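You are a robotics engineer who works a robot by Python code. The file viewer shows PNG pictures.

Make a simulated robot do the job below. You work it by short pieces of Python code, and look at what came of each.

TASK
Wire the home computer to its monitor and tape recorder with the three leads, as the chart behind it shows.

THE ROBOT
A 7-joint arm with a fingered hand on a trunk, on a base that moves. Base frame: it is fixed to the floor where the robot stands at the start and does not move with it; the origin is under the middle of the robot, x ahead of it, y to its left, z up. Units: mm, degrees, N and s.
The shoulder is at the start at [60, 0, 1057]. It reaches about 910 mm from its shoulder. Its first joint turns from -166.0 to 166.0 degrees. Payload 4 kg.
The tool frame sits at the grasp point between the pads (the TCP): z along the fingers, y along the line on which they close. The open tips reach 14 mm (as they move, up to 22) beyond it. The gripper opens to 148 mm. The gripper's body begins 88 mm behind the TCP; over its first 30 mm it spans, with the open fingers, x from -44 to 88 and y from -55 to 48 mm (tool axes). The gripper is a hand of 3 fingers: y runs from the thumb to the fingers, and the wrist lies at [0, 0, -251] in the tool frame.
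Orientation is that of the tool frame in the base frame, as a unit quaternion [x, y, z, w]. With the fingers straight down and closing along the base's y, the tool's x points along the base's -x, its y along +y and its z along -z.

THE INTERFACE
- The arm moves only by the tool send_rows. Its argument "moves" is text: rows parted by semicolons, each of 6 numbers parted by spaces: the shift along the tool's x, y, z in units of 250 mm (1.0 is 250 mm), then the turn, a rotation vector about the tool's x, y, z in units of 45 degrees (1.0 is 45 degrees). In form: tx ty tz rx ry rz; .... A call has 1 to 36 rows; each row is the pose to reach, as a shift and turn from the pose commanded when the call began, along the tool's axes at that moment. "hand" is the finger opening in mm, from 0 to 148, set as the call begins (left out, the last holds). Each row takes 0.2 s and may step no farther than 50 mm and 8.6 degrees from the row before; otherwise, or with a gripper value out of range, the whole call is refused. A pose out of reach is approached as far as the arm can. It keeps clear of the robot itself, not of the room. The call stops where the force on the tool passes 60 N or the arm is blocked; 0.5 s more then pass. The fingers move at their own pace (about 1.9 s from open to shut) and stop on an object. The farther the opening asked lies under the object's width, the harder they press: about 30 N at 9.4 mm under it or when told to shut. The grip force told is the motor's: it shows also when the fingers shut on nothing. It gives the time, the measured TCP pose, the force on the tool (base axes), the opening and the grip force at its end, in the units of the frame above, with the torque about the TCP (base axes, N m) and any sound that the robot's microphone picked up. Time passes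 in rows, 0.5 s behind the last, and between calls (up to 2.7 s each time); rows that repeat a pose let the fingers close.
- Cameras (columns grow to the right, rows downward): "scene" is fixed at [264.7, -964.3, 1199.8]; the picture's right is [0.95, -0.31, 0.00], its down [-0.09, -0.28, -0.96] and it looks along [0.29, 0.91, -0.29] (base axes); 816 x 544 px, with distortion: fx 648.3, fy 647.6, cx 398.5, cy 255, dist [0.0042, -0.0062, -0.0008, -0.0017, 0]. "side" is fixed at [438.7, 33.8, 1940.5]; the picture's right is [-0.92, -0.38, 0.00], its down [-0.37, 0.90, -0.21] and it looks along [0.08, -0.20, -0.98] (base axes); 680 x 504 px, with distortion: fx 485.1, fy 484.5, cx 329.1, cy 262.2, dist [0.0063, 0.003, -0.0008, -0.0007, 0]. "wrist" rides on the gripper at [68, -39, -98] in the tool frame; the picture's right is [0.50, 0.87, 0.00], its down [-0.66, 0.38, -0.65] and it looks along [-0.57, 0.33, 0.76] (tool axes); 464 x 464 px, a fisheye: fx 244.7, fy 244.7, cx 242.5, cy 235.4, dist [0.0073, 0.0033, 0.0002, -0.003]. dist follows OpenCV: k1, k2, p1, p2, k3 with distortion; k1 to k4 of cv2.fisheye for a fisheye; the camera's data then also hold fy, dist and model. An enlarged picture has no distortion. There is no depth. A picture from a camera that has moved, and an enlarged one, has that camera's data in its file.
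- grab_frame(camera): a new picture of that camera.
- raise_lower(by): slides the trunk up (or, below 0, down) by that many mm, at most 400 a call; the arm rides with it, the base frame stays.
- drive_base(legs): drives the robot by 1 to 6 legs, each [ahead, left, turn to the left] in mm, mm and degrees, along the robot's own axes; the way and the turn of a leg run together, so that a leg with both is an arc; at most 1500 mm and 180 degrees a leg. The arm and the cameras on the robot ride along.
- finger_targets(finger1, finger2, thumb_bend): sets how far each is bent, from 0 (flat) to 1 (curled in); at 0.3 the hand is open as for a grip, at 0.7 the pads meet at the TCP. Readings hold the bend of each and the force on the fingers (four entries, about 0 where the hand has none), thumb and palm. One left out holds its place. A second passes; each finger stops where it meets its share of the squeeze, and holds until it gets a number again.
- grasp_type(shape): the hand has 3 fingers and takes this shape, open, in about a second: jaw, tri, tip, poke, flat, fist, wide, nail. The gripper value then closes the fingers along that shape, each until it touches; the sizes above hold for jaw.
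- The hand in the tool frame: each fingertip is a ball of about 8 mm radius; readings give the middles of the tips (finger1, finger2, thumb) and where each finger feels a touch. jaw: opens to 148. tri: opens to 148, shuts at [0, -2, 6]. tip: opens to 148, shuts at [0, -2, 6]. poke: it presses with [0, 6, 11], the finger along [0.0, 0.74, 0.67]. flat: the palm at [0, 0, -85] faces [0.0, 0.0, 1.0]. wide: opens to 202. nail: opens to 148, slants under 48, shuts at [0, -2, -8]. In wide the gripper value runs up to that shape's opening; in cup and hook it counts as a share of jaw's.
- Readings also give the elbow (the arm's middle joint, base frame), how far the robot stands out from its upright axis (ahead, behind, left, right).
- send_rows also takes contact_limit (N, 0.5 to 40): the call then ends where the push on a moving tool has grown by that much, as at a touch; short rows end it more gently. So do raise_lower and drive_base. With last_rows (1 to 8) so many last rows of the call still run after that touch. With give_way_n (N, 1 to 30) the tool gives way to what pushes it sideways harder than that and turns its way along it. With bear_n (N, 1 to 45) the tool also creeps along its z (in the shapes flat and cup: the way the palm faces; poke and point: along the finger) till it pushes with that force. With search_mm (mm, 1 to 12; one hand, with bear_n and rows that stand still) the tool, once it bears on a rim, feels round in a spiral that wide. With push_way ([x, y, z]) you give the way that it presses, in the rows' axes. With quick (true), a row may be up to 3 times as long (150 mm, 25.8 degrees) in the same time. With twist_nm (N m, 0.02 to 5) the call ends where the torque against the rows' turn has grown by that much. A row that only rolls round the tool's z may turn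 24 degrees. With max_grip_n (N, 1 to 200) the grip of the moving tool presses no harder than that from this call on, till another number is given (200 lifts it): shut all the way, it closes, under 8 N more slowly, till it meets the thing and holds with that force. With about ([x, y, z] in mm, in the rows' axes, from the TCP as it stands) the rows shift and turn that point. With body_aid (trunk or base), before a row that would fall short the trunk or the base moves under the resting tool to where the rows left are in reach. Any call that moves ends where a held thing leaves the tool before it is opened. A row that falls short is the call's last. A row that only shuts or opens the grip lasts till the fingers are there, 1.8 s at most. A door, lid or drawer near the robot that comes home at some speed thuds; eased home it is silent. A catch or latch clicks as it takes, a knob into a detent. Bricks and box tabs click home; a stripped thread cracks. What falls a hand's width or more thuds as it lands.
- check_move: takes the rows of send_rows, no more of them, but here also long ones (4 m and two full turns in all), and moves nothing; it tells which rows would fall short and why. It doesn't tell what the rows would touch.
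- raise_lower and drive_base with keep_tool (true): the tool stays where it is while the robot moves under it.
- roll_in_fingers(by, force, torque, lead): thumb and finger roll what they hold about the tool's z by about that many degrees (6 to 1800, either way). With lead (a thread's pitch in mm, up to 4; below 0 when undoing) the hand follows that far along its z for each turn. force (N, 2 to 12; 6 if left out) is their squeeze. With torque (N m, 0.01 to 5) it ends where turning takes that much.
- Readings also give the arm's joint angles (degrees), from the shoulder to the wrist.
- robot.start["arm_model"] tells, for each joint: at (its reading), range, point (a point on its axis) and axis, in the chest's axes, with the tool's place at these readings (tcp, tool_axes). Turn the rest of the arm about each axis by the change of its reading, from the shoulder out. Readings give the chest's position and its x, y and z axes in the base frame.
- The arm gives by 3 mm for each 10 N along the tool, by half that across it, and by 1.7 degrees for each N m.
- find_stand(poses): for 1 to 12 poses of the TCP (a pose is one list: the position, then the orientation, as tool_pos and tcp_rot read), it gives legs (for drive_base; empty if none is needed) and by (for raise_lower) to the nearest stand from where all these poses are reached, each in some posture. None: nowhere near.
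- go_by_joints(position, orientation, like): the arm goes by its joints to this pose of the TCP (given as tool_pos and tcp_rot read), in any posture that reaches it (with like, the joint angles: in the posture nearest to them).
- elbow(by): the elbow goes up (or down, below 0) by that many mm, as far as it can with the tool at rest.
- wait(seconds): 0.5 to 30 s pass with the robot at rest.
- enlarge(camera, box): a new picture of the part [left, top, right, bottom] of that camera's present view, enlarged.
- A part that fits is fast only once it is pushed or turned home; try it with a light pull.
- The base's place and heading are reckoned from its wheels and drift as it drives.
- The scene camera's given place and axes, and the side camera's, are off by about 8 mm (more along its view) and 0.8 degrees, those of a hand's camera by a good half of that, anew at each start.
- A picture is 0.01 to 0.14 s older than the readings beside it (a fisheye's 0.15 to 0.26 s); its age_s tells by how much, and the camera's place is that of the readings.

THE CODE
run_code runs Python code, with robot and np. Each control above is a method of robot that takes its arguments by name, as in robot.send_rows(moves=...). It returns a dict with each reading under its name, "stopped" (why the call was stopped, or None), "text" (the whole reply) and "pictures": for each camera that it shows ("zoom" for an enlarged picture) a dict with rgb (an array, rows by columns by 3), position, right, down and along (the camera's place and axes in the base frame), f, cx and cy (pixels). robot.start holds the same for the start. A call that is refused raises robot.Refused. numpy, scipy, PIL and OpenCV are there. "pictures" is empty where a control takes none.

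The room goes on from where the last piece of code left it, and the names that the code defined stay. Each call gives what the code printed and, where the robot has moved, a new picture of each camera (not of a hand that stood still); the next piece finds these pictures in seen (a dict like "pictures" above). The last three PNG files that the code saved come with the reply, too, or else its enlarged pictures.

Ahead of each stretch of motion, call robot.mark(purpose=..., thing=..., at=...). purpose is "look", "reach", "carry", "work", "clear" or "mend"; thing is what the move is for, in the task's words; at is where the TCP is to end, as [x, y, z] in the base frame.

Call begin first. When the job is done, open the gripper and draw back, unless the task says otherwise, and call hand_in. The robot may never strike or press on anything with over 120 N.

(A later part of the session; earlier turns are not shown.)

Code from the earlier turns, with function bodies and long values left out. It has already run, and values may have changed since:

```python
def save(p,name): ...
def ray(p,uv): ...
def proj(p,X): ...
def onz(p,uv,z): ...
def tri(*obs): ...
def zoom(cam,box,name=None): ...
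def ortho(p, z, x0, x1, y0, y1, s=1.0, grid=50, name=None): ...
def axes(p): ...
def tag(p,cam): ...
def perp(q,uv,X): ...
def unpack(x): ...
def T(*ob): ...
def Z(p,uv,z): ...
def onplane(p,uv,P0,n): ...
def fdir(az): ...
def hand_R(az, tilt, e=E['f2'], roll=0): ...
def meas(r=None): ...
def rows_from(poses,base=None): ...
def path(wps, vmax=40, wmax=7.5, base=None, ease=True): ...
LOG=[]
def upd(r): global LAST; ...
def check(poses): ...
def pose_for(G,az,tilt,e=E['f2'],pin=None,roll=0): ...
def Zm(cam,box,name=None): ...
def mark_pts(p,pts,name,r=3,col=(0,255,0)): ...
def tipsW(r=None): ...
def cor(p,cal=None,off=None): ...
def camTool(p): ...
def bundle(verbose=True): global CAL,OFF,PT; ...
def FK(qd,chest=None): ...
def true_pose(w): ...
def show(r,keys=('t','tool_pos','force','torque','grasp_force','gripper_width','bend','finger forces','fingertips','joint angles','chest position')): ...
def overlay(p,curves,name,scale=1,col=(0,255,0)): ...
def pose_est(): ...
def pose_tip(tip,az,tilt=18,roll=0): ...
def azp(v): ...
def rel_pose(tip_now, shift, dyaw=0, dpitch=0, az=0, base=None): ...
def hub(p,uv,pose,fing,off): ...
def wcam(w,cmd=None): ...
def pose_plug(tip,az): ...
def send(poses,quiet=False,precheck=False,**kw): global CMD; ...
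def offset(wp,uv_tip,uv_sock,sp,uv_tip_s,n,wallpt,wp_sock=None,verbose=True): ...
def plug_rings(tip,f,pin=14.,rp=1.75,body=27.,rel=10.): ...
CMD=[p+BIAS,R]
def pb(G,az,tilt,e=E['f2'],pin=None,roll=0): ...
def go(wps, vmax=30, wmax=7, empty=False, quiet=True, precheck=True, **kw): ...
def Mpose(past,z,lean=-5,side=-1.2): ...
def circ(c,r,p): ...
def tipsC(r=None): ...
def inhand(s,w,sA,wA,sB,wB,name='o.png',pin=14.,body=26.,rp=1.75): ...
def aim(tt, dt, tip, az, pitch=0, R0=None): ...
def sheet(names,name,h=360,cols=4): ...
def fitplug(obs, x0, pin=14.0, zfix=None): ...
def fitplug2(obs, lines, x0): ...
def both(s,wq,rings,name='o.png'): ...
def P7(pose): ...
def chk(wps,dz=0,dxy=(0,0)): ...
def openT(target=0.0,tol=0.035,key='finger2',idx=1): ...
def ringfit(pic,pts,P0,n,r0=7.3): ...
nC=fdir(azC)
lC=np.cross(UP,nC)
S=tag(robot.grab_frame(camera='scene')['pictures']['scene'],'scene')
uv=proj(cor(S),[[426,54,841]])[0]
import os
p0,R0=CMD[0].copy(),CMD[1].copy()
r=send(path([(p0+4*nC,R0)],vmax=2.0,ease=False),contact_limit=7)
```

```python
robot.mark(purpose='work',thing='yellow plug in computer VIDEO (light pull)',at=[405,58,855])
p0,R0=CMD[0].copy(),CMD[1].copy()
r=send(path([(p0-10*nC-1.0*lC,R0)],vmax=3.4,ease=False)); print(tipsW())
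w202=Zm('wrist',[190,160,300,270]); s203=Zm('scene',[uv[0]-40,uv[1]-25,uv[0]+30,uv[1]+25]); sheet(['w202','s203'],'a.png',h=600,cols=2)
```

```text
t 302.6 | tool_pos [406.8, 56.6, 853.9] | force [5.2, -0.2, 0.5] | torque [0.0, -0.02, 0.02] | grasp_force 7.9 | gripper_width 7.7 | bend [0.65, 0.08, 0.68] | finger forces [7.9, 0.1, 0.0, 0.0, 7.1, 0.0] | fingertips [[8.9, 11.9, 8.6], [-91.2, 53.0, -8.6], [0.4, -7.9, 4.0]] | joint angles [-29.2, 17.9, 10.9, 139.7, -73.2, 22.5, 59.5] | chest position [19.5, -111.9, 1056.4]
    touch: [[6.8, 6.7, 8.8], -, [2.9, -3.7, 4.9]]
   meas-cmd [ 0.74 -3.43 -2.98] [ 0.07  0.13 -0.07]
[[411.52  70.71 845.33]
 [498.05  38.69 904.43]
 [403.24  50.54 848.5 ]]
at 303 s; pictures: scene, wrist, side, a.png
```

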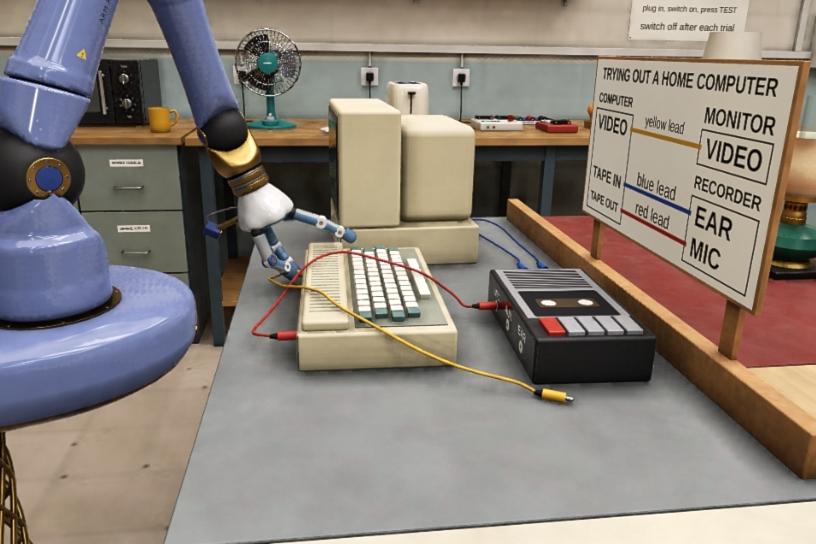

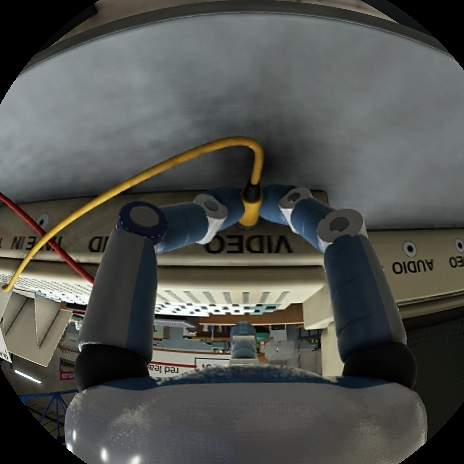

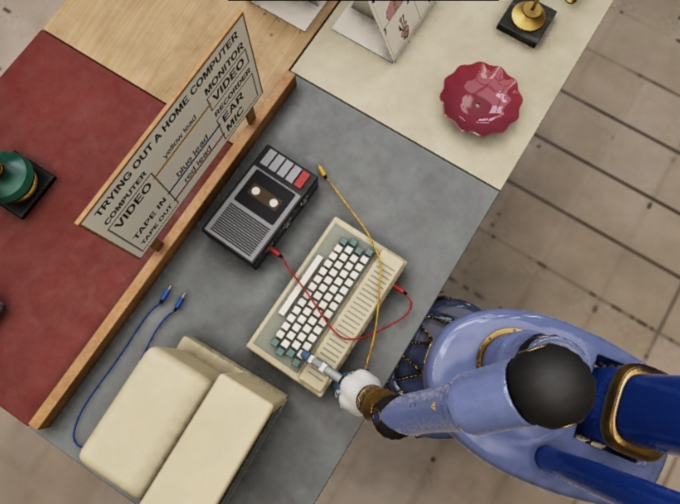

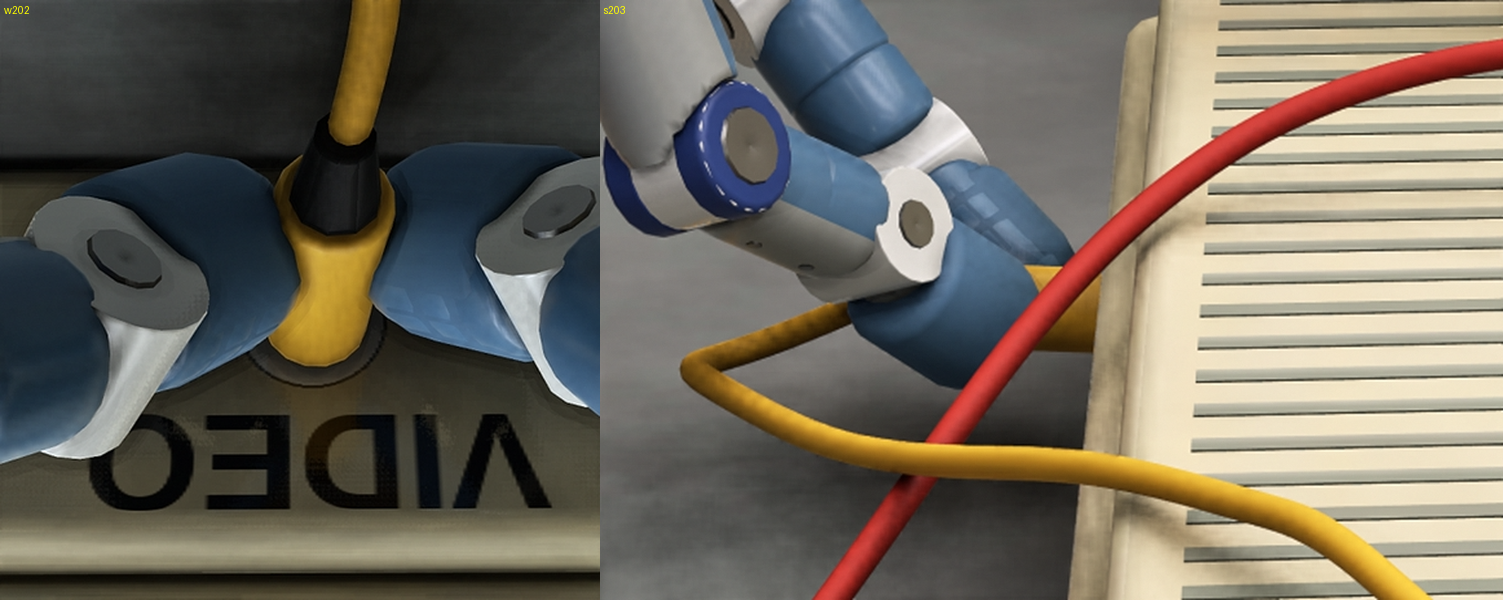

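```python
robot.mark(purpose='clear',thing='yellow plug in computer VIDEO',at=[406,57,854])
r=upd(robot.finger_targets(finger1=0.6,thumb_bend=0.6)); show(r); print(tipsW())
w203=Zm('wrist',[190,160,300,270]); s204=Zm('scene',[uv[0]-40,uv[1]-25,uv[0]+30,uv[1]+25]); sheet(['w203','s204'],'a.png',h=700,cols=2)
```

```text
t 303.6 | tool_pos [404.9, 56.9, 854.5] | force [0.1, -0.4, -0.2] | torque [-0.03, -0.04, 0.07] | grasp_force 0.2 | gripper_width 30.4 | bend [0.6, 0.08, 0.6] | finger forces [0.0, 0.0, 0.1, 0.0, 0.0, 0.0] | fingertips [[21.8, 14.1, 7.6], [-91.2, 53.0, -8.6], [-0.2, -26.4, 5.9]] | joint angles [-29.2, 17.7, 11.1, 139.9, -72.8, 22.5, 59.2] | chest position [19.3, -111.0, 1058.0]
    mean force: [0.85, -0.25, 0.13]
[[401.76  81.08 842.79]
 [496.27  39.15 904.87]
 [391.09  36.23 843.84]]
at 304 s; pictures: scene, wrist, side, a.png
```

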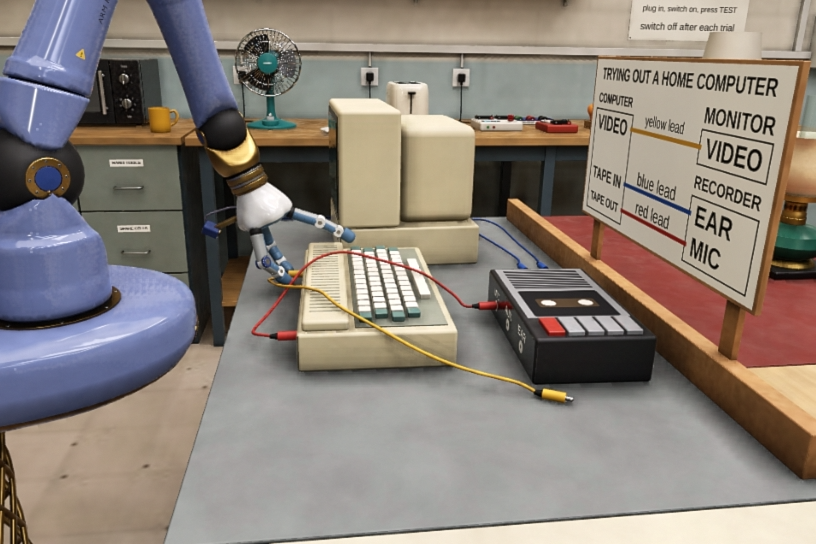

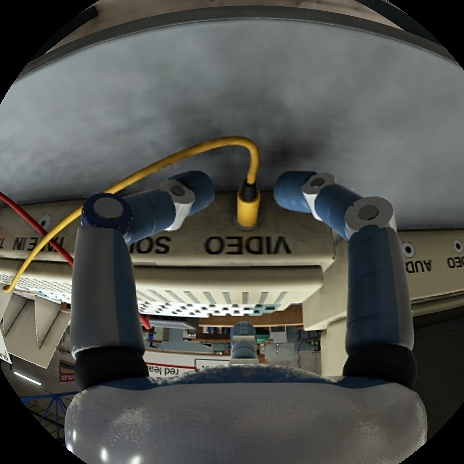

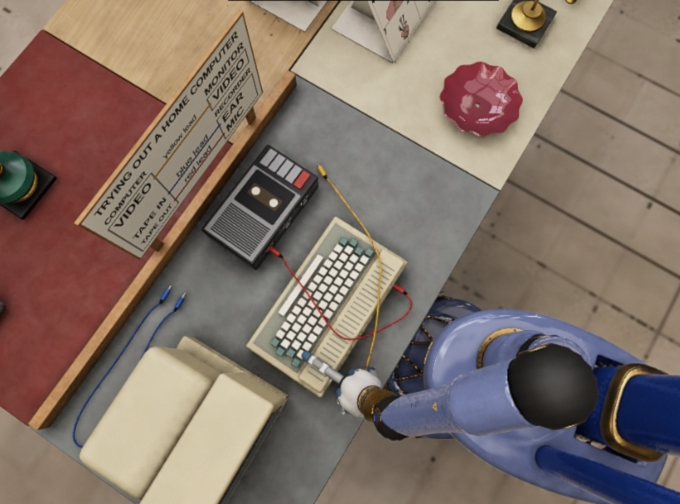

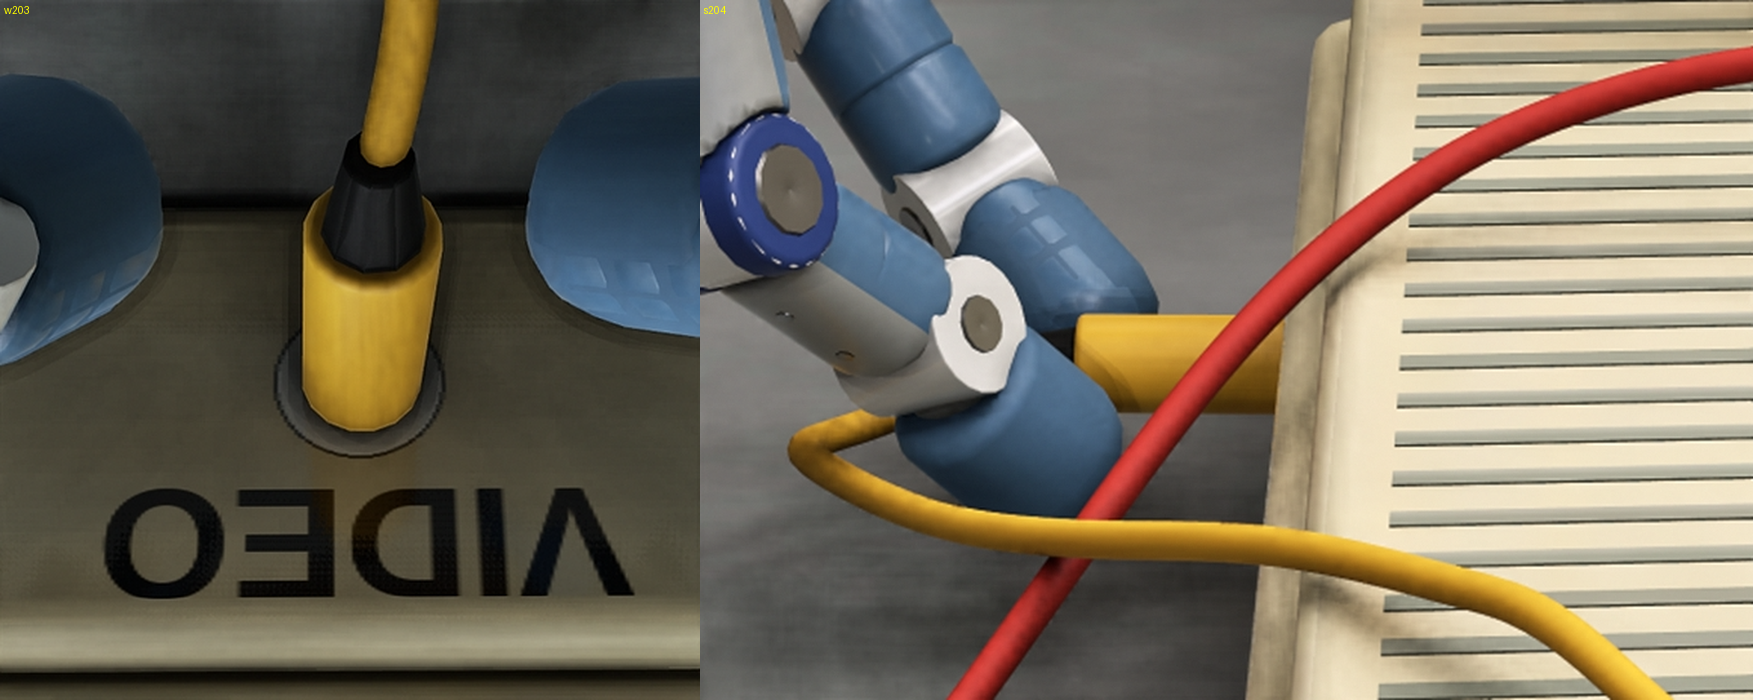

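```python
names=[k for k,v in globals().items() if not k.startswith('_')]
print([k for k in names if callable(globals()[k])])
print([k for k in names if isinstance(globals()[k],dict) and 'rgb' in globals()[k]])
for i,l in enumerate(LOG):
    if 'fingertips' in l: print(i,l['t'],l.get('shape'),l['bend'],l['finger forces'][:2],l['finger forces'][4],l['fingertips'],l['gripper_width'])
```

```text
0.0, 0.99] [7.8, 0.1] 7.2 [[10.4, 7.2, -8.9], [-98.8, 57.8, -13.8], [-0.5, -11.7, -8.5]] 6.5
118 199.4 fingers [0.73, 0.0, 0.99] [7.9, 0.0] 7.6 [[10.4, 7.2, -8.9], [-98.8, 57.8, -13.8], [-0.5, -11.7, -8.5]] 6.5
119 200.6 fingers [0.73, 0.0, 0.99] [8.6, 0.0] 6.8 [[11.6, 6.2, -9.2], [-98.8, 57.8, -13.8], [-0.5, -11.7, -8.5]] 6.6
120 201.2 fingers [0.72, 0.0, 0.99] [7.7, 0.1] 6.6 [[11.1, 7.1, -8.7], [-98.8, 57.8, -13.8], [-0.5, -11.7, -8.5]] 6.7
121 202.5 fingers [0.7, 0.0, 0.58] [0.4, 0.0] 0.0 [[13.7, 8.7, -4.4], [-97.1, 56.5, -14.2], [0.6, -28.5, 3.4]] 25.0
122 203.8 fingers [0.67, 0.0, 0.63] [0.0, 0.1] 0.0 [[14.6, 8.1, 0.8], [-97.1, 56.5, -14.2], [-0.5, -23.0, 6.0]] 19.7
123 206.2 fingers [0.62, 0.0, 0.63] [0.0, 0.0] 0.0 [[19.3, 12.2, 6.2], [-97.1, 56.5, -14.2], [-0.5, -23.0, 6.0]] 24.3
124 207.5 fingers [0.66, 0.0, 0.71] [7.7, 0.0] 10.9 [[9.5, 9.5, 9.1], [-97.1, 56.5, -14.2], [1.3, -4.5, 4.6]] 3.4
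125 208.6 fingers [0.66, 0.16, 0.7] [8.3, 5.4] 12.5 [[11.4, 8.3, 8.6], [-85.7, 50.0, -2.5], [0.4, -6.5, 4.7]] 3.2
126 211.7 fingers [0.66, 0.24, 0.7] [8.0, 3.3] 6.3 [[11.4, 5.8, 9.3], [-76.8, 42.3, 3.1], [-0.1, -8.2, 5.5]] 3.5
127 212.4 fingers [0.66, 0.23, 0.71] [7.9, 5.3] 10.3 [[10.8, 8.3, 9.5], [-78.4, 45.6, 1.1], [0.2, -5.2, 4.8]] 2.3
128 213.6 fingers [0.67, 0.24, 0.7] [7.7, 3.6] 6.9 [[8.7, 7.2, 10.1], [-78.0, 45.0, 1.4], [0.0, -7.7, 4.7]] 2.3
129 214.1 fingers [0.67, 0.24, 0.7] [7.2, 3.4] 6.4 [[9.9, 7.2, 9.0], [-76.8, 45.3, 1.1], [0.6, -8.3, 5.8]] 2.4
130 215.4 fingers [0.64, 0.24, 0.63] [0.0, 3.8] 0.0 [[14.4, 10.2, 8.8], [-76.8, 44.2, 1.8], [-0.6, -21.0, 6.3]] 18.4
131 218.6 fingers [0.63, 0.2, 0.63] [0.0, 7.0] 0.0 [[18.2, 9.7, 6.2], [-79.9, 46.5, 0.7], [-0.6, -21.0, 6.3]] 20.6
132 220.0 fingers [0.63, 0.2, 0.63] [0.0, 9.2] 0.0 [[18.2, 9.7, 6.2], [-81.8, 46.1, 0.9], [-0.6, -21.0, 6.3]] 20.6
133 221.1 fingers [0.68, 0.19, 0.7] [12.9, 8.7] 11.5 [[8.3, 7.5, 7.3], [-81.8, 45.5, 0.0], [-0.6, -7.7, 5.6]] 2.2
134 222.8 fingers [0.68, 0.24, 0.7] [5.3, 5.9] 5.9 [[10.2, 5.0, 6.3], [-78.0, 42.9, 4.0], [0.1, -12.1, 9.0]] 4.4
135 225.0 fingers [0.7, 0.31, 0.69] [5.0, 2.3] 3.7 [[6.8, 3.7, 5.7], [-70.1, 37.6, 8.5], [-0.7, -7.4, 5.2]] 0.0
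136 226.1 fingers [0.63, 0.22, 0.63] [0.0, 0.0] 0.0 [[18.8, 11.7, 5.2], [-80.0, 44.9, 0.5], [-0.7, -21.3, 5.7]] 22.3
137 228.2 fingers [0.63, 0.22, 0.63] [0.0, 0.0] 0.0 [[18.8, 11.7, 5.2], [-78.8, 45.2, 2.2], [-0.7, -21.3, 5.7]] 22.3
138 229.1 nail [0.34, 0.3, 0.35] [0.1, 0.0] 0.1 [[63.8, 37.7, 7.0], [-72.3, 40.9, 6.6], [0.4, -75.9, 7.3]] 131.8
139 232.4 nail [0.69, 0.69, 0.57] [0.0, 0.1] 0.0 [[17.1, 10.0, -8.3], [-17.3, 10.5, -8.2], [0.0, -20.5, -7.4]] 23.6
140 233.7 fingers [0.69, 0.56, 0.57] [0.0, 0.1] 0.0 [[17.1, 10.0, -8.3], [-31.2, 18.6, -2.1], [0.0, -20.5, -7.4]] 19.5
141 235.6 fingers [0.69, 0.35, 0.56] [0.0, 0.0] 0.0 [[17.1, 10.0, -8.3], [-63.6, 37.7, -1.9], [0.0, -20.5, -7.4]] 19.5
142 238.2 fingers [0.69, 0.24, 0.54] [0.0, 0.0] 0.0 [[18.7, 9.4, -7.7], [-77.9, 45.0, -3.6], [0.0, -20.5, -7.4]] 19.5
143 239.7 fingers [0.69, 0.21, 0.54] [0.5, 0.0] 0.9 [[16.6, 9.6, -8.3], [-80.4, 46.3, -4.1], [-0.7, -19.2, -8.7]] 18.9
144 240.6 nail [0.73, 0.4, 0.47] [0.1, 0.1] 7.3 [[9.4, 5.0, -8.5], [-55.0, 32.1, 5.9], [-0.4, -29.2, -8.4]] 56.7
145 242.2 fingers [0.76, 0.29, 0.49] [0.0, 0.1] 9.8 [[3.0, 1.4, -8.7], [-72.7, 41.9, 0.1], [-0.3, -27.9, -5.5]] 16.7
146 243.5 fingers [0.76, 0.14, 0.44] [0.1, 0.0] 0.1 [[3.0, 1.4, -8.7], [-86.7, 50.0, -5.1], [-0.5, -35.6, -1.8]] 24.1
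147 246.5 nail [0.69, 0.69, 0.57] [0.0, 0.0] 0.1 [[17.4, 9.3, -8.2], [-16.7, 10.5, -7.6], [0.7, -19.8, -7.4]] 24.5
148 248.8 nail [0.69, 0.69, 0.57] [0.9, 0.0] 0.4 [[17.4, 9.3, -8.2], [-18.6, 10.5, -8.5], [0.7, -19.8, -7.4]] 24.8
149 250.7 nail [0.72, 0.72, 0.6] [5.9, 7.8] 4.9 [[11.0, 6.2, -7.8], [-12.0, 7.1, -8.5], [-0.4, -13.7, -9.5]] 12.7
150 252.0 fingers [0.73, 0.6, 0.6] [5.8, 0.1] 6.2 [[8.9, 7.0, -9.3], [-25.8, 14.9, -3.2], [-0.4, -13.7, -9.5]] 7.8
151 253.7 fingers [0.73, 0.58, 0.6] [5.7, 0.1] 6.0 [[8.9, 7.0, -9.3], [-28.7, 17.2, -2.1], [0.3, -14.3, -9.2]] 7.8
152 259.5 fingers [0.73, 0.58, 0.6] [5.7, 0.1] 6.1 [[8.9, 7.0, -9.3], [-28.7, 17.2, -2.1], [0.3, -14.3, -9.2]] 7.5
153 260.8 fingers [0.73, 0.47, 0.61] [5.7, 0.0] 6.2 [[8.9, 7.0, -9.3], [-45.1, 25.5, 1.6], [0.3, -14.3, -9.2]] 7.7
154 262.0 fingers [0.73, 0.36, 0.61] [5.8, 0.0] 6.2 [[8.9, 7.0, -9.3], [-61.3, 35.2, 1.4], [0.3, -14.3, -9.2]] 8.0
155 263.1 fingers [0.73, 0.27, 0.6] [6.3, 0.1] 6.3 [[8.9, 7.0, -9.3], [-73.4, 42.3, -2.7], [-0.1, -13.0, -8.6]] 7.1
156 264.1 fingers [0.73, 0.2, 0.95] [6.2, 0.1] 6.1 [[8.9, 7.0, -9.3], [-80.9, 46.8, -3.9], [0.3, -12.8, -10.3]] 6.9
157 265.0 fingers [0.73, 0.16, 0.98] [5.9, 0.1] 5.7 [[8.9, 7.0, -9.3], [-84.8, 49.1, -4.9], [0.3, -12.8, -10.3]] 7.0
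158 265.9 fingers [0.73, 0.12, 0.99] [5.8, 0.1] 5.6 [[10.2, 6.1, -8.7], [-88.6, 50.4, -6.9], [0.3, -12.8, -10.3]] 6.8
159 266.8 fingers [0.73, 0.08, 1.0] [5.6, 0.0] 5.4 [[10.2, 6.1, -8.7], [-92.8, 53.0, -10.6], [-0.3, -12.0, -10.3]] 6.8
160 267.7 fingers [0.73, 0.03, 1.0] [5.7, 0.0] 5.5 [[10.2, 6.1, -8.7], [-97.6, 56.1, -12.6], [-0.3, -12.0, -10.3]] 6.8
161 268.6 fingers [0.73, 0.03, 1.0] [5.6, 0.1] 5.5 [[10.2, 6.1, -8.7], [-97.6, 56.1, -12.6], [-0.3, -12.0, -10.3]] 6.8
162 269.5 fingers [0.73, 0.03, 1.0] [5.8, 0.0] 5.5 [[10.2, 6.1, -8.7], [-97.6, 56.1, -12.6], [-0.3, -12.0, -10.3]] 6.8
163 270.4 fingers [0.73, 0.03, 1.0] [5.7, 0.0] 5.5 [[10.2, 6.1, -8.7], [-97.6, 56.1, -12.6], [-0.3, -12.0, -10.3]] 6.8
164 274.2 fingers [0.73, 0.03, 1.0] [5.6, 0.0] 5.5 [[10.2, 6.1, -8.7], [-97.6, 56.1, -12.6], [-0.3, -12.0, -10.3]] 6.8
165 276.8 fingers [0.73, 0.03, 1.0] [5.4, 0.0] 5.7 [[9.8, 6.7, -8.1], [-97.6, 56.1, -12.6], [-0.3, -12.6, -9.7]] 6.7
166 278.5 fingers [0.72, 0.03, 0.99] [6.6, 0.1] 5.4 [[11.4, 5.2, -8.1], [-97.6, 56.1, -12.6], [-0.3, -12.6, -9.7]] 6.7
167 279.2 fingers [0.72, 0.03, 0.99] [5.8, 0.0] 5.3 [[10.6, 5.8, -8.0], [-97.6, 56.1, -12.6], [-0.3, -12.6, -9.7]] 6.8
168 280.5 fingers [0.71, 0.03, 0.57] [0.6, 0.0] 0.0 [[13.2, 7.0, -5.9], [-97.6, 56.1, -12.6], [0.4, -25.2, 2.7]] 21.2
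169 281.8 fingers [0.69, 0.03, 0.62] [0.2, 0.1] 0.0 [[13.1, 7.0, -1.3], [-97.6, 56.1, -12.6], [0.6, -21.2, 6.0]] 18.6
170 283.5 fingers [0.62, 0.03, 0.62] [0.0, 0.0] 0.0 [[18.8, 11.5, 5.9], [-97.6, 56.1, -12.6], [0.6, -21.2, 6.0]] 24.2
171 284.9 fingers [0.62, 0.03, 0.62] [0.1, 0.0] 0.0 [[18.8, 11.5, 5.9], [-97.6, 56.1, -12.6], [0.6, -21.2, 6.0]] 24.2
172 285.7 fingers [0.62, 0.27, 0.62] [0.0, 0.0] 0.1 [[18.8, 11.5, 5.9], [-73.6, 42.8, 4.7], [0.6, -22.9, 6.2]] 24.2
173 288.4 fingers [0.62, 0.22, 0.62] [0.1, 10.2] 0.0 [[18.8, 11.5, 5.9], [-79.0, 44.8, 2.5], [0.6, -22.9, 6.2]] 24.2
174 289.5 fingers [0.64, 0.22, 0.71] [11.6, 10.3] 10.9 [[12.2, 10.5, 8.9], [-79.5, 46.2, 2.6], [-0.5, -5.4, 4.3]] 6.1
175 290.9 fingers [0.64, 0.22, 0.7] [10.3, 10.8] 9.7 [[13.6, 10.0, 9.5], [-79.4, 44.7, 1.9], [-0.6, -1.7, 1.1]] 5.0
176 292.6 fingers [0.63, 0.26, 0.71] [10.9, 8.1] 13.6 [[15.8, 8.2, 9.6], [-75.1, 43.0, 3.6], [-0.3, 0.8, -0.8]] 5.8
177 293.2 fingers [0.63, 0.27, 0.71] [10.7, 7.9] 14.6 [[15.8, 8.2, 9.6], [-74.0, 43.0, 4.1], [-0.3, 0.8, -0.8]] 5.7
178 294.4 fingers [0.68, 0.09, 0.69] [5.5, 0.1] 3.2 [[11.2, 2.9, 7.1], [-91.8, 53.1, -8.4], [0.5, -10.0, 6.0]] 1.6
179 296.6 fingers [0.71, 0.09, 0.7] [5.6, 0.0] 0.1 [[5.5, 0.6, 5.7], [-91.7, 51.5, -7.7], [-0.4, -11.7, 7.2]] 0.0
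180 297.5 fingers [0.62, 0.09, 0.62] [0.1, 0.1] 0.0 [[19.8, 9.8, 5.8], [-92.4, 53.8, -8.2], [-0.4, -22.3, 6.7]] 23.9
181 299.4 fingers [0.62, 0.08, 0.62] [0.1, 0.0] 0.0 [[20.6, 10.9, 5.7], [-91.2, 53.0, -8.6], [-0.4, -22.3, 6.7]] 24.4
182 300.5 fingers [0.66, 0.08, 0.68] [9.0, 0.1] 8.1 [[10.1, 7.7, 7.9], [-91.2, 53.0, -8.6], [-0.1, -10.4, 5.6]] 7.8
183 301.5 fingers [0.66, 0.08, 0.67] [9.0, 0.0] 7.5 [[10.4, 9.0, 8.6], [-91.2, 53.0, -8.6], [-0.3, -9.4, 5.2]] 7.7
184 302.6 fingers [0.65, 0.08, 0.68] [7.9, 0.1] 7.1 [[8.9, 11.9, 8.6], [-91.2, 53.0, -8.6], [0.4, -7.9, 4.0]] 7.7
185 303.6 fingers [0.6, 0.08, 0.6] [0.0, 0.0] 0.0 [[21.8, 14.1, 7.6], [-91.2, 53.0, -8.6], [-0.2, -26.4, 5.9]] 30.4
at 304 s; pictures: none, as the robot has not moved
```

```python
print([k for k in names if callable(globals()[k])])
for i,l in enumerate(LOG[:118]):
    if 'fingertips' in l:
        p,R=meas(l); print(i,l['t'],l.get('shape')[:4],l['bend'],l['finger forces'][:2],l['finger forces'][4],str(l['fingertips']).replace(' ',''),'z%.0f'%p[2],'t%.0f'%np.degrees(np.arccos(-R[2,2])))
```

```text
],[-88.0,51.1,-7.3],[-0.4,-11.6,-9.1]] z866 t24
45 71.0 fing [0.73, 0.07, 0.99] [7.9, 0.0] 7.6 [[9.0,8.5,-8.1],[-93.9,54.0,-9.7],[-0.4,-11.6,-9.1]] z866 t24
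46 71.9 fing [0.73, 0.01, 1.0] [7.0, 0.0] 6.8 [[9.0,8.5,-8.1],[-97.0,55.3,-14.2],[-0.4,-11.6,-9.1]] z866 t24
47 74.9 fing [0.73, 0.01, 1.0] [7.4, 0.0] 7.3 [[7.9,8.1,-8.3],[-97.0,55.3,-14.2],[-0.4,-11.6,-9.1]] z870 t24
48 77.8 fing [0.73, 0.01, 1.0] [7.4, 0.0] 7.5 [[7.9,8.1,-8.3],[-97.0,55.3,-14.2],[-0.4,-11.6,-9.1]] z868 t24
49 80.2 fing [0.73, 0.01, 1.0] [7.5, 0.1] 7.7 [[7.9,8.1,-8.3],[-97.0,55.3,-14.2],[-0.4,-11.6,-9.1]] z845 t24
50 81.6 fing [0.73, 0.01, 1.0] [7.6, 0.0] 7.7 [[7.9,8.1,-8.3],[-97.0,55.3,-14.2],[-0.4,-11.6,-9.1]] z843 t23
51 84.4 fing [0.73, 0.01, 1.0] [7.9, 0.1] 7.9 [[9.8,6.9,-8.4],[-97.0,55.3,-14.2],[-0.4,-11.6,-9.1]] z842 t23
52 86.6 fing [0.73, 0.01, 0.98] [9.6, 0.1] 9.2 [[11.4,5.8,-8.6],[-97.0,55.3,-14.2],[0.0,-12.4,-8.6]] z843 t23
53 87.3 fing [0.73, 0.01, 0.98] [8.7, 0.0] 8.9 [[10.1,5.7,-7.6],[-97.0,55.3,-14.2],[0.0,-12.4,-8.6]] z843 t23
54 88.5 fing [0.7, 0.01, 0.58] [0.0, 0.1] 0.0 [[13.0,7.9,-3.8],[-97.0,55.3,-14.2],[0.8,-28.5,4.9]] z843 t23
55 89.8 fing [0.66, 0.01, 0.63] [0.1, 0.1] 0.0 [[15.5,8.0,2.4],[-97.0,55.3,-14.2],[-0.1,-22.8,6.2]] z843 t23
56 91.6 fing [0.62, 0.01, 0.63] [0.0, 0.1] 0.0 [[20.0,10.9,5.9],[-97.0,55.3,-14.2],[-0.1,-22.8,6.2]] z851 t21
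57 92.3 fing [0.62, 0.01, 0.63] [0.1, 0.0] 0.0 [[20.0,10.9,5.9],[-97.0,55.3,-14.2],[-0.1,-22.8,6.2]] z852 t21
58 93.5 fing [0.66, 0.01, 0.7] [6.8, 0.0] 9.7 [[11.0,8.4,8.2],[-97.0,55.3,-14.2],[-0.5,-6.4,6.2]] z850 t21
59 95.9 fing [0.67, 0.01, 0.7] [7.6, 0.0] 12.0 [[10.7,6.8,8.3],[-97.0,55.3,-14.2],[-0.6,-8.4,5.5]] z852 t21
60 97.6 fing [0.67, 0.01, 0.7] [7.5, 0.1] 8.9 [[8.3,9.3,8.1],[-97.0,55.3,-14.2],[-0.1,-5.7,6.2]] z853 t21
61 98.7 fing [0.62, 0.01, 0.62] [0.1, 0.0] 0.0 [[19.0,10.7,6.0],[-97.0,55.3,-14.2],[0.0,-21.5,6.6]] z853 t21
62 100.4 fing [0.62, 0.01, 0.62] [0.0, 0.0] 0.0 [[20.4,12.5,6.5],[-97.0,55.3,-14.2],[0.0,-21.5,6.6]] z937 t21
63 102.0 fing [0.62, 0.01, 0.62] [0.0, 0.0] 0.0 [[20.4,12.5,6.5],[-97.0,55.3,-14.2],[0.0,-21.5,6.6]] z937 t21
64 104.5 fing [0.62, 0.01, 0.62] [0.0, 0.0] 0.0 [[20.4,12.5,6.5],[-97.0,55.3,-14.2],[0.0,-21.5,6.6]] z904 t10
65 105.9 fing [0.62, 0.01, 0.62] [0.0, 0.0] 0.1 [[20.4,12.5,6.5],[-97.0,55.3,-14.2],[0.0,-21.5,6.6]] z876 t10
66 108.8 fing [0.61, 0.01, 0.62] [0.6, 0.0] 0.5 [[21.6,12.5,7.6],[-97.0,55.3,-14.2],[0.2,-22.8,5.6]] z875 t10
67 109.5 fing [0.63, 0.01, 0.63] [0.3, 0.0] 0.1 [[18.9,10.6,5.9],[-97.0,55.3,-14.2],[0.2,-22.8,5.6]] z875 t10
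68 110.8 fing [0.63, 0.29, 0.37] [3.8, 4.3] 0.1 [[17.7,8.9,6.8],[-72.6,42.1,5.1],[0.7,-85.0,1.2]] z877 t11
69 112.3 fing [0.63, 0.32, 0.24] [0.0, 4.6] 0.1 [[17.9,9.4,6.3],[-67.4,40.3,6.9],[0.0,-108.2,-10.5]] z886 t6
70 114.0 fing [0.63, 0.37, 0.0] [0.1, 0.0] 0.1 [[17.9,9.4,6.3],[-57.7,35.4,10.2],[0.1,-110.3,-15.4]] z934 t7
71 115.2 fing [0.63, 0.57, 0.0] [0.1, 0.0] 0.1 [[17.9,9.4,6.3],[-25.7,14.0,11.1],[0.1,-110.3,-15.4]] z934 t7
72 117.5 fing [0.63, 0.63, 0.0] [0.0, 0.0] 0.1 [[17.9,9.4,6.3],[-18.7,9.9,5.2],[0.1,-110.3,-15.4]] z900 t23
73 120.4 fing [0.63, 0.63, 0.0] [0.0, 0.0] 0.0 [[17.9,9.4,6.3],[-18.7,9.9,5.2],[0.1,-110.3,-15.4]] z853 t23
74 121.0 fing [0.63, 0.63, 0.0] [0.0, 0.1] 0.0 [[17.9,9.4,6.3],[-18.7,9.9,5.2],[0.1,-110.3,-15.4]] z849 t23
75 122.3 fing [0.68, 0.67, 0.0] [4.1, 3.7] 0.0 [[10.9,5.8,7.2],[-10.9,5.7,7.3],[0.1,-110.3,-15.4]] z849 t23
76 125.0 fing [0.69, 0.69, 0.0] [0.2, 0.1] 0.0 [[8.7,5.1,6.2],[-9.4,4.9,6.1],[0.1,-110.3,-15.4]] z910 t6
77 126.1 fing [0.7, 0.7, 0.0] [0.0, 0.1] 0.0 [[7.8,3.4,5.5],[-7.6,3.8,6.3],[0.1,-110.3,-15.4]] z910 t6
78 128.3 fing [0.7, 0.7, 0.0] [0.1, 0.0] 0.0 [[7.8,3.4,5.5],[-6.7,4.8,6.5],[0.1,-110.3,-15.4]] z954 t6
79 130.7 fing [0.7, 0.7, 0.0] [0.0, 0.0] 0.1 [[7.8,3.4,5.5],[-6.7,4.8,6.5],[0.1,-110.3,-15.4]] z931 t5
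80 133.5 fing [0.7, 0.7, 0.0] [0.0, 0.0] 0.0 [[6.5,3.9,5.7],[-6.7,4.8,6.5],[0.1,-110.3,-15.4]] z887 t8
81 134.8 fing [0.63, 0.63, 0.0] [0.0, 0.0] 0.1 [[18.2,10.5,5.5],[-18.0,10.7,5.0],[0.1,-110.3,-15.4]] z886 t8
82 136.9 fing [0.59, 0.59, 0.0] [0.1, 0.0] 0.0 [[25.4,13.9,6.1],[-24.1,13.6,6.5],[0.1,-110.3,-15.4]] z957 t8
83 138.1 fing [0.62, 0.42, 0.46] [0.1, 0.0] 0.1 [[19.7,11.7,6.0],[-50.2,29.5,8.5],[-0.1,-70.0,8.6]] z956 t8
84 141.0 fing [0.62, 0.11, 0.62] [0.0, 0.0] 0.0 [[19.7,11.7,6.0],[-88.6,51.9,-8.1],[-0.3,-22.4,6.2]] z922 t1
85 142.9 fing [0.62, 0.03, 0.62] [0.0, 0.0] 0.0 [[19.7,11.7,6.0],[-96.1,56.2,-13.6],[-0.3,-22.4,6.2]] z898 t1
86 144.2 fing [0.63, 0.03, 0.71] [13.7, 0.0] 9.6 [[14.3,11.6,9.3],[-96.1,56.2,-13.6],[0.7,-4.0,4.3]] z901 t2
87 145.9 fing [0.64, 0.03, 0.7] [6.0, 0.0] 6.1 [[12.6,9.4,9.1],[-96.1,56.2,-13.6],[-0.1,-8.4,6.5]] z912 t3
88 146.7 fing [0.64, 0.03, 0.7] [5.9, 0.0] 5.8 [[13.9,9.9,8.8],[-96.1,56.2,-13.6],[0.6,-7.0,5.2]] z912 t3
89 152.0 fing [0.69, 0.03, 0.71] [0.0, 0.0] 0.0 [[9.0,3.9,6.1],[-96.1,56.2,-13.6],[-0.1,-8.2,6.2]] z854 t19
90 154.0 fing [0.62, 0.03, 0.6] [0.1, 0.0] 5.4 [[19.5,11.2,5.7],[-96.1,56.2,-13.6],[0.1,-27.4,6.6]] z856 t19
91 155.0 fing [0.62, 0.03, 0.62] [0.0, 0.0] 0.1 [[19.5,11.2,5.7],[-96.1,56.2,-13.6],[-0.3,-22.7,6.3]] z855 t19
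92 156.6 fing [0.62, 0.03, 0.62] [0.0, 0.0] 1.3 [[19.5,11.2,5.7],[-96.1,56.2,-13.6],[-0.3,-22.7,6.3]] z848 t19
93 157.5 fing [0.64, 0.03, 0.64] [0.0, 0.1] 0.1 [[15.3,9.7,6.5],[-96.1,56.2,-13.6],[0.0,-18.1,5.5]] z848 t19
94 158.3 fing [0.64, 0.03, 0.64] [0.1, 0.0] 2.5 [[15.3,9.7,6.5],[-96.1,56.2,-13.6],[0.3,-19.0,6.1]] z846 t19
95 159.6 fing [0.67, 0.03, 0.7] [4.1, 0.1] 4.4 [[10.4,8.0,8.5],[-96.1,56.2,-13.6],[0.3,-13.0,9.2]] z845 t19
96 163.0 fing [0.67, 0.03, 0.7] [4.0, 0.1] 3.9 [[10.0,6.9,8.3],[-96.1,56.2,-13.6],[0.3,-13.0,9.2]] z905 t30
97 163.9 fing [0.62, 0.03, 0.61] [0.1, 0.0] 0.0 [[19.9,12.1,7.1],[-96.1,56.2,-13.6],[-0.2,-25.1,6.9]] z905 t30
98 165.4 fing [0.61, 0.03, 0.61] [0.0, 0.0] 0.1 [[21.2,12.0,5.6],[-96.1,56.2,-13.6],[-0.2,-25.1,6.9]] z951 t24
99 166.3 nail [0.35, 0.29, 0.35] [0.1, 0.0] 0.1 [[62.6,36.0,7.3],[-71.6,42.3,6.0],[0.5,-75.4,6.2]] z951 t24
100 169.7 nail [0.69, 0.69, 0.57] [0.0, 0.0] 0.0 [[16.6,10.0,-7.4],[-16.8,9.7,-7.6],[0.0,-20.3,-7.6]] z908 t24
101 172.0 nail [0.69, 0.69, 0.57] [0.1, 0.0] 1.4 [[16.6,10.3,-9.0],[-16.8,9.7,-7.6],[0.0,-20.3,-7.6]] z887 t24
102 174.5 nail [0.72, 0.74, 0.61] [6.6, 5.7] 6.7 [[10.8,7.4,-7.7],[-9.2,5.0,-8.0],[0.1,-12.2,-8.7]] z884 t24
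103 176.0 nail [0.72, 0.74, 0.61] [7.5, 4.2] 6.8 [[12.2,7.0,-8.5],[-8.4,5.3,-8.7],[-0.6,-11.7,-7.6]] z904 t24
104 177.3 fing [0.73, 0.64, 0.61] [7.7, 0.0] 7.9 [[9.4,7.9,-9.4],[-22.4,12.7,-3.8],[-0.6,-11.3,-8.8]] z907 t24
105 180.2 fing [0.73, 0.6, 0.61] [7.1, 0.0] 7.4 [[9.4,7.9,-9.4],[-25.8,14.5,-2.0],[-0.2,-11.7,-9.0]] z919 t24
106 181.5 fing [0.73, 0.48, 0.62] [7.0, 0.1] 7.3 [[9.4,7.9,-9.4],[-44.3,24.4,1.1],[-0.2,-11.7,-9.0]] z919 t24
107 182.6 fing [0.73, 0.38, 0.63] [7.0, 0.0] 7.4 [[9.4,7.9,-9.4],[-58.8,33.6,1.6],[-0.2,-11.7,-9.0]] z919 t24
108 183.7 fing [0.73, 0.31, 0.61] [8.1, 0.0] 7.9 [[9.4,7.9,-9.4],[-69.8,39.7,-1.8],[0.2,-11.3,-9.5]] z919 t24
109 184.8 fing [0.73, 0.27, 0.61] [8.2, 0.0] 7.8 [[9.4,7.9,-9.4],[-74.5,43.0,-2.2],[0.2,-11.3,-9.5]] z919 t24
110 185.8 fing [0.72, 0.22, 0.93] [8.2, 0.0] 7.8 [[9.8,7.6,-7.9],[-79.1,46.4,-3.5],[0.5,-10.5,-9.6]] z919 t24
111 186.7 fing [0.72, 0.19, 0.95] [8.3, 0.0] 7.6 [[10.2,8.9,-7.7],[-83.2,47.6,-5.5],[0.5,-10.5,-9.6]] z919 t24
112 187.6 fing [0.72, 0.15, 0.97] [8.2, 0.0] 7.4 [[10.2,8.9,-7.7],[-87.3,49.2,-7.1],[0.5,-10.5,-9.6]] z919 t24
113 188.5 fing [0.72, 0.09, 0.99] [8.1, 0.0] 7.4 [[10.2,8.9,-7.7],[-91.7,52.7,-8.6],[0.5,-10.5,-9.6]] z919 t24
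114 189.4 fing [0.72, 0.0, 1.0] [8.2, 0.0] 7.4 [[10.2,8.9,-7.7],[-98.8,57.8,-13.8],[0.5,-10.5,-9.6]] z919 t24
115 193.2 fing [0.73, 0.0, 0.99] [7.0, 0.0] 7.2 [[10.0,6.9,-8.4],[-98.8,57.8,-13.8],[0.5,-10.5,-9.6]] z844 t23
116 194.8 fing [0.73, 0.0, 0.99] [7.0, 0.1] 7.0 [[10.4,7.2,-8.9],[-98.8,57.8,-13.8],[0.5,-10.5,-9.6]] z843 t27
117 197.6 fing [0.73, 0.0, 0.99] [7.8, 0.1] 7.2 [[10.4,7.2,-8.9],[-98.8,57.8,-13.8],[-0.5,-11.7,-8.5]] z844 t27
at 304 s; pictures: none, as the robot has not moved
```

```python
print([k for k in names if callable(globals()[k])])
out=[]
for k in names:
    v=globals()[k]
    if isinstance(v,dict) and 'rgb' in v and 'tool' in v and v.get('cam')=='scene':
        out.append('%s:%s'%(k,np.round(v['tool'][0]).astype(int).tolist()))
print(' '.join(out))
print([k for k in names if isinstance(globals()[k],np.ndarray) and k[0].isupper()])
print(sorted(os.listdir('.'))[-60:])
```

```text
['save', 'Rot', 'ray', 'proj', 'onz', 'tri', 'zoom', 'ortho', 'least_squares', 'axes', 'tag', 'cor', 'perp', 'unpack', 'T', 'Z', 'onplane', 'fdir', 'hand_R', 'meas', 'rows_from', 'Slerp', 'PchipInterpolator', 'path', 'show', 'upd', 'send', 'check', 'pose_for', 'Zm', 'mark_pts', 'tipsW', 'camTool', 'bundle', 'FK', 'true_pose', 'f', 'plug_rings', 'overlay', 'pose_est', 'pose_tip', 'azp', 'rel_pose', 'hub', 'wcam', 'pose_plug', 'offset', 'pb', 'go', 'Mpose', 'circ', 'tipsC', 'inhand', 'aim', 'sheet', 'fitplug', 'openT', 'fitplug2', 'both', 'P7', 'chk', 'ringfit']
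s1:[315, -371, 910] s2:[319, -378, 845] s3:[317, -378, 841] s4:[316, -378, 859] s5:[316, -378, 859] s8:[315, -384, 840] s9:[316, -383, 863] s11:[611, -167, 919] s12:[616, -159, 872] s13:[616, -159, 872] s16:[278, -367, 840] s20:[278, -369, 840] s21:[280, -369, 851] s22:[280, -367, 863] s23:[280, -367, 863] s24:[278, -380, 826] s25:[278, -379, 824] s26:[278, -379, 835] s27:[278, -379, 835] s28:[279, -380, 866] s29:[279, -380, 866] s30:[279, -380, 866] s31:[279, -380, 866] s32:[279, -380, 866] s33:[304, -260, 870] s34:[342, -184, 845] s34b:[342, -184, 845] s35:[352, -183, 843] s36:[364, -185, 842] s37:[369, -186, 843] s38:[370, -184, 843] s39:[339, -183, 851] s40:[338, -184, 850] s41:[344, -184, 852] s42:[344, -185, 853] s43:[356, -187, 937] s44:[630, -141, 904] s45:[670, -148, 875] s46:[600, -163, 900] s47:[592, -162, 853] s48:[593, -161, 849] s49:[593, -161, 849] s50:[646, -163, 910] s51:[656, -165, 954] s52:[644, -163, 931] s53:[618, -160, 887] s54:[623, -159, 957] s60:[623, -159, 957] s61:[668, -174, 922] s62:[669, -173, 898] s63:[670, -174, 901] s64:[666, -173, 912] s65:[666, -173, 912] s66:[623, -164, 854] s67:[623, -164, 854] s68:[625, -163, 856] s69:[628, -165, 855] s70:[630, -159, 848] s71:[629, -160, 845] s72:[721, -170, 905] s73:[720, -170, 905] s74:[721, -168, 908] s75:[723, -167, 887] s76:[720, -168, 904] s77:[651, -154, 919] s78:[651, -154, 919] s79:[651, -154, 919] s80:[642, -159, 844] s81:[644, -156, 843] s82:[644, -156, 843] s83:[652, -159, 844] s84:[656, -158, 844] s85:[660, -159, 843] s86:[659, -159, 843] s87:[634, -154, 852] s88:[633, -155, 853] s89:[640, -154, 851] s90:[640, -154, 851] s91:[639, -154, 849] s92:[643, -153, 851] s93:[639, -150, 854] s94:[647, -151, 853] s95:[644, -150, 856] s96:[650, -210, 979] s97:[650, -210, 979] s98:[632, -466, 843] s99:[652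, -471, 827] s100:[652, -470, 829] s101:[654, -477, 842] s102:[650, -477, 825] s103:[647, -478, 852] s104:[386, 59, 923] s105:[386, 59, 923] s107:[386, 59, 923] s106:[386, 59, 923] s108:[396, 57, 845] s109:[402, 57, 841] s110:[412, 54, 842] s111:[410, 56, 841] s_:[410, 56, 841] s112:[395, 58, 854] s113:[399, 55, 856] s114:[392, 58, 852] s115:[389, 59, 852] s116:[389, 55, 851] s117:[396, 52, 849] s118:[393, 58, 847] s119:[394, 57, 848] s119b:[394, 57, 848] s120:[412, 56, 855] s200:[412, 56, 855] s201:[412, 56, 855] s202:[414, 58, 855] s203:[407, 57, 854] s204:[405, 57, 854]
['R0', 'Rt0', 'X', 'UP', 'PIN', 'GR', 'R', 'MOUNT_P', 'MOUNT_R', 'RT', 'BIAS', 'TIP', 'AX', 'GL', 'G', 'G2', 'R1', 'PINN', 'RR', 'RREF', 'A', 'B', 'WALLC', 'TIPB', 'PSH', 'POPEN', 'EB', 'PINB', 'GRB', 'R2', 'MICp', 'AUXp', 'PB', 'PM', 'Y', 'M', 'P', 'Rr', 'K', 'Ms', 'Gp', 'Gr', 'Gq', 'Y1', 'Y2', 'Gy', 'V', 'PINN1', 'PINNT', 'Bt', 'Gq2', 'Gb']
['w101.png', 'w102.png', 'w103.png', 'w104.png', 'w105.png', 'w106.png', 'w107.png', 'w108.png', 'w109.png', 'w110.png', 'w111.png', 'w112.png', 'w113.png', 'w114.png', 'w115.png', 'w116.png', 'w117.png', 'w118.png', 'w119.png', 'w120.png', 'w60.png', 'w61.png', 'w62.png', 'w63.png', 'w64.png', 'w65.png', 'w66.png', 'w67.png', 'w68.png', 'w69.png', 'w70.png', 'w71.png', 'w72.png', 'w73.png', 'w74.png', 'w75.png', 'w76.png', 'w77.png', 'w78.png', 'w79.png', 'w80.png', 'w81.png', 'w82.png', 'w83.png', 'w84.png', 'w85.png', 'w86.png', 'w87.png', 'w88.png', 'w89.png', 'w91.png', 'w92.png', 'w93.png', 'w94.png', 'w98.png', 'w99.png', 'wrist_now.png', 'z1.png', 'z2.png', 'z3.png']
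at 304 s; pictures: none, as the robot has not moved
```

```python
sheet(['s75','s76','s77','s98','s101','s102','s103','s104'],'a.png',h=480,cols=3)
for n in ['s75','s76','s77','s98','s101','s102','s103','s104']: print(n,globals()[n]['rgb'].shape)
```

```text
s75 (542, 816, 3)
s76 (542, 816, 3)
s77 (542, 816, 3)
s98 (542, 816, 3)
s101 (542, 816, 3)
s102 (542, 816, 3)
s103 (542, 816, 3)
s104 (542, 816, 3)
at 304 s; pictures: none, as the robot has not moved
```

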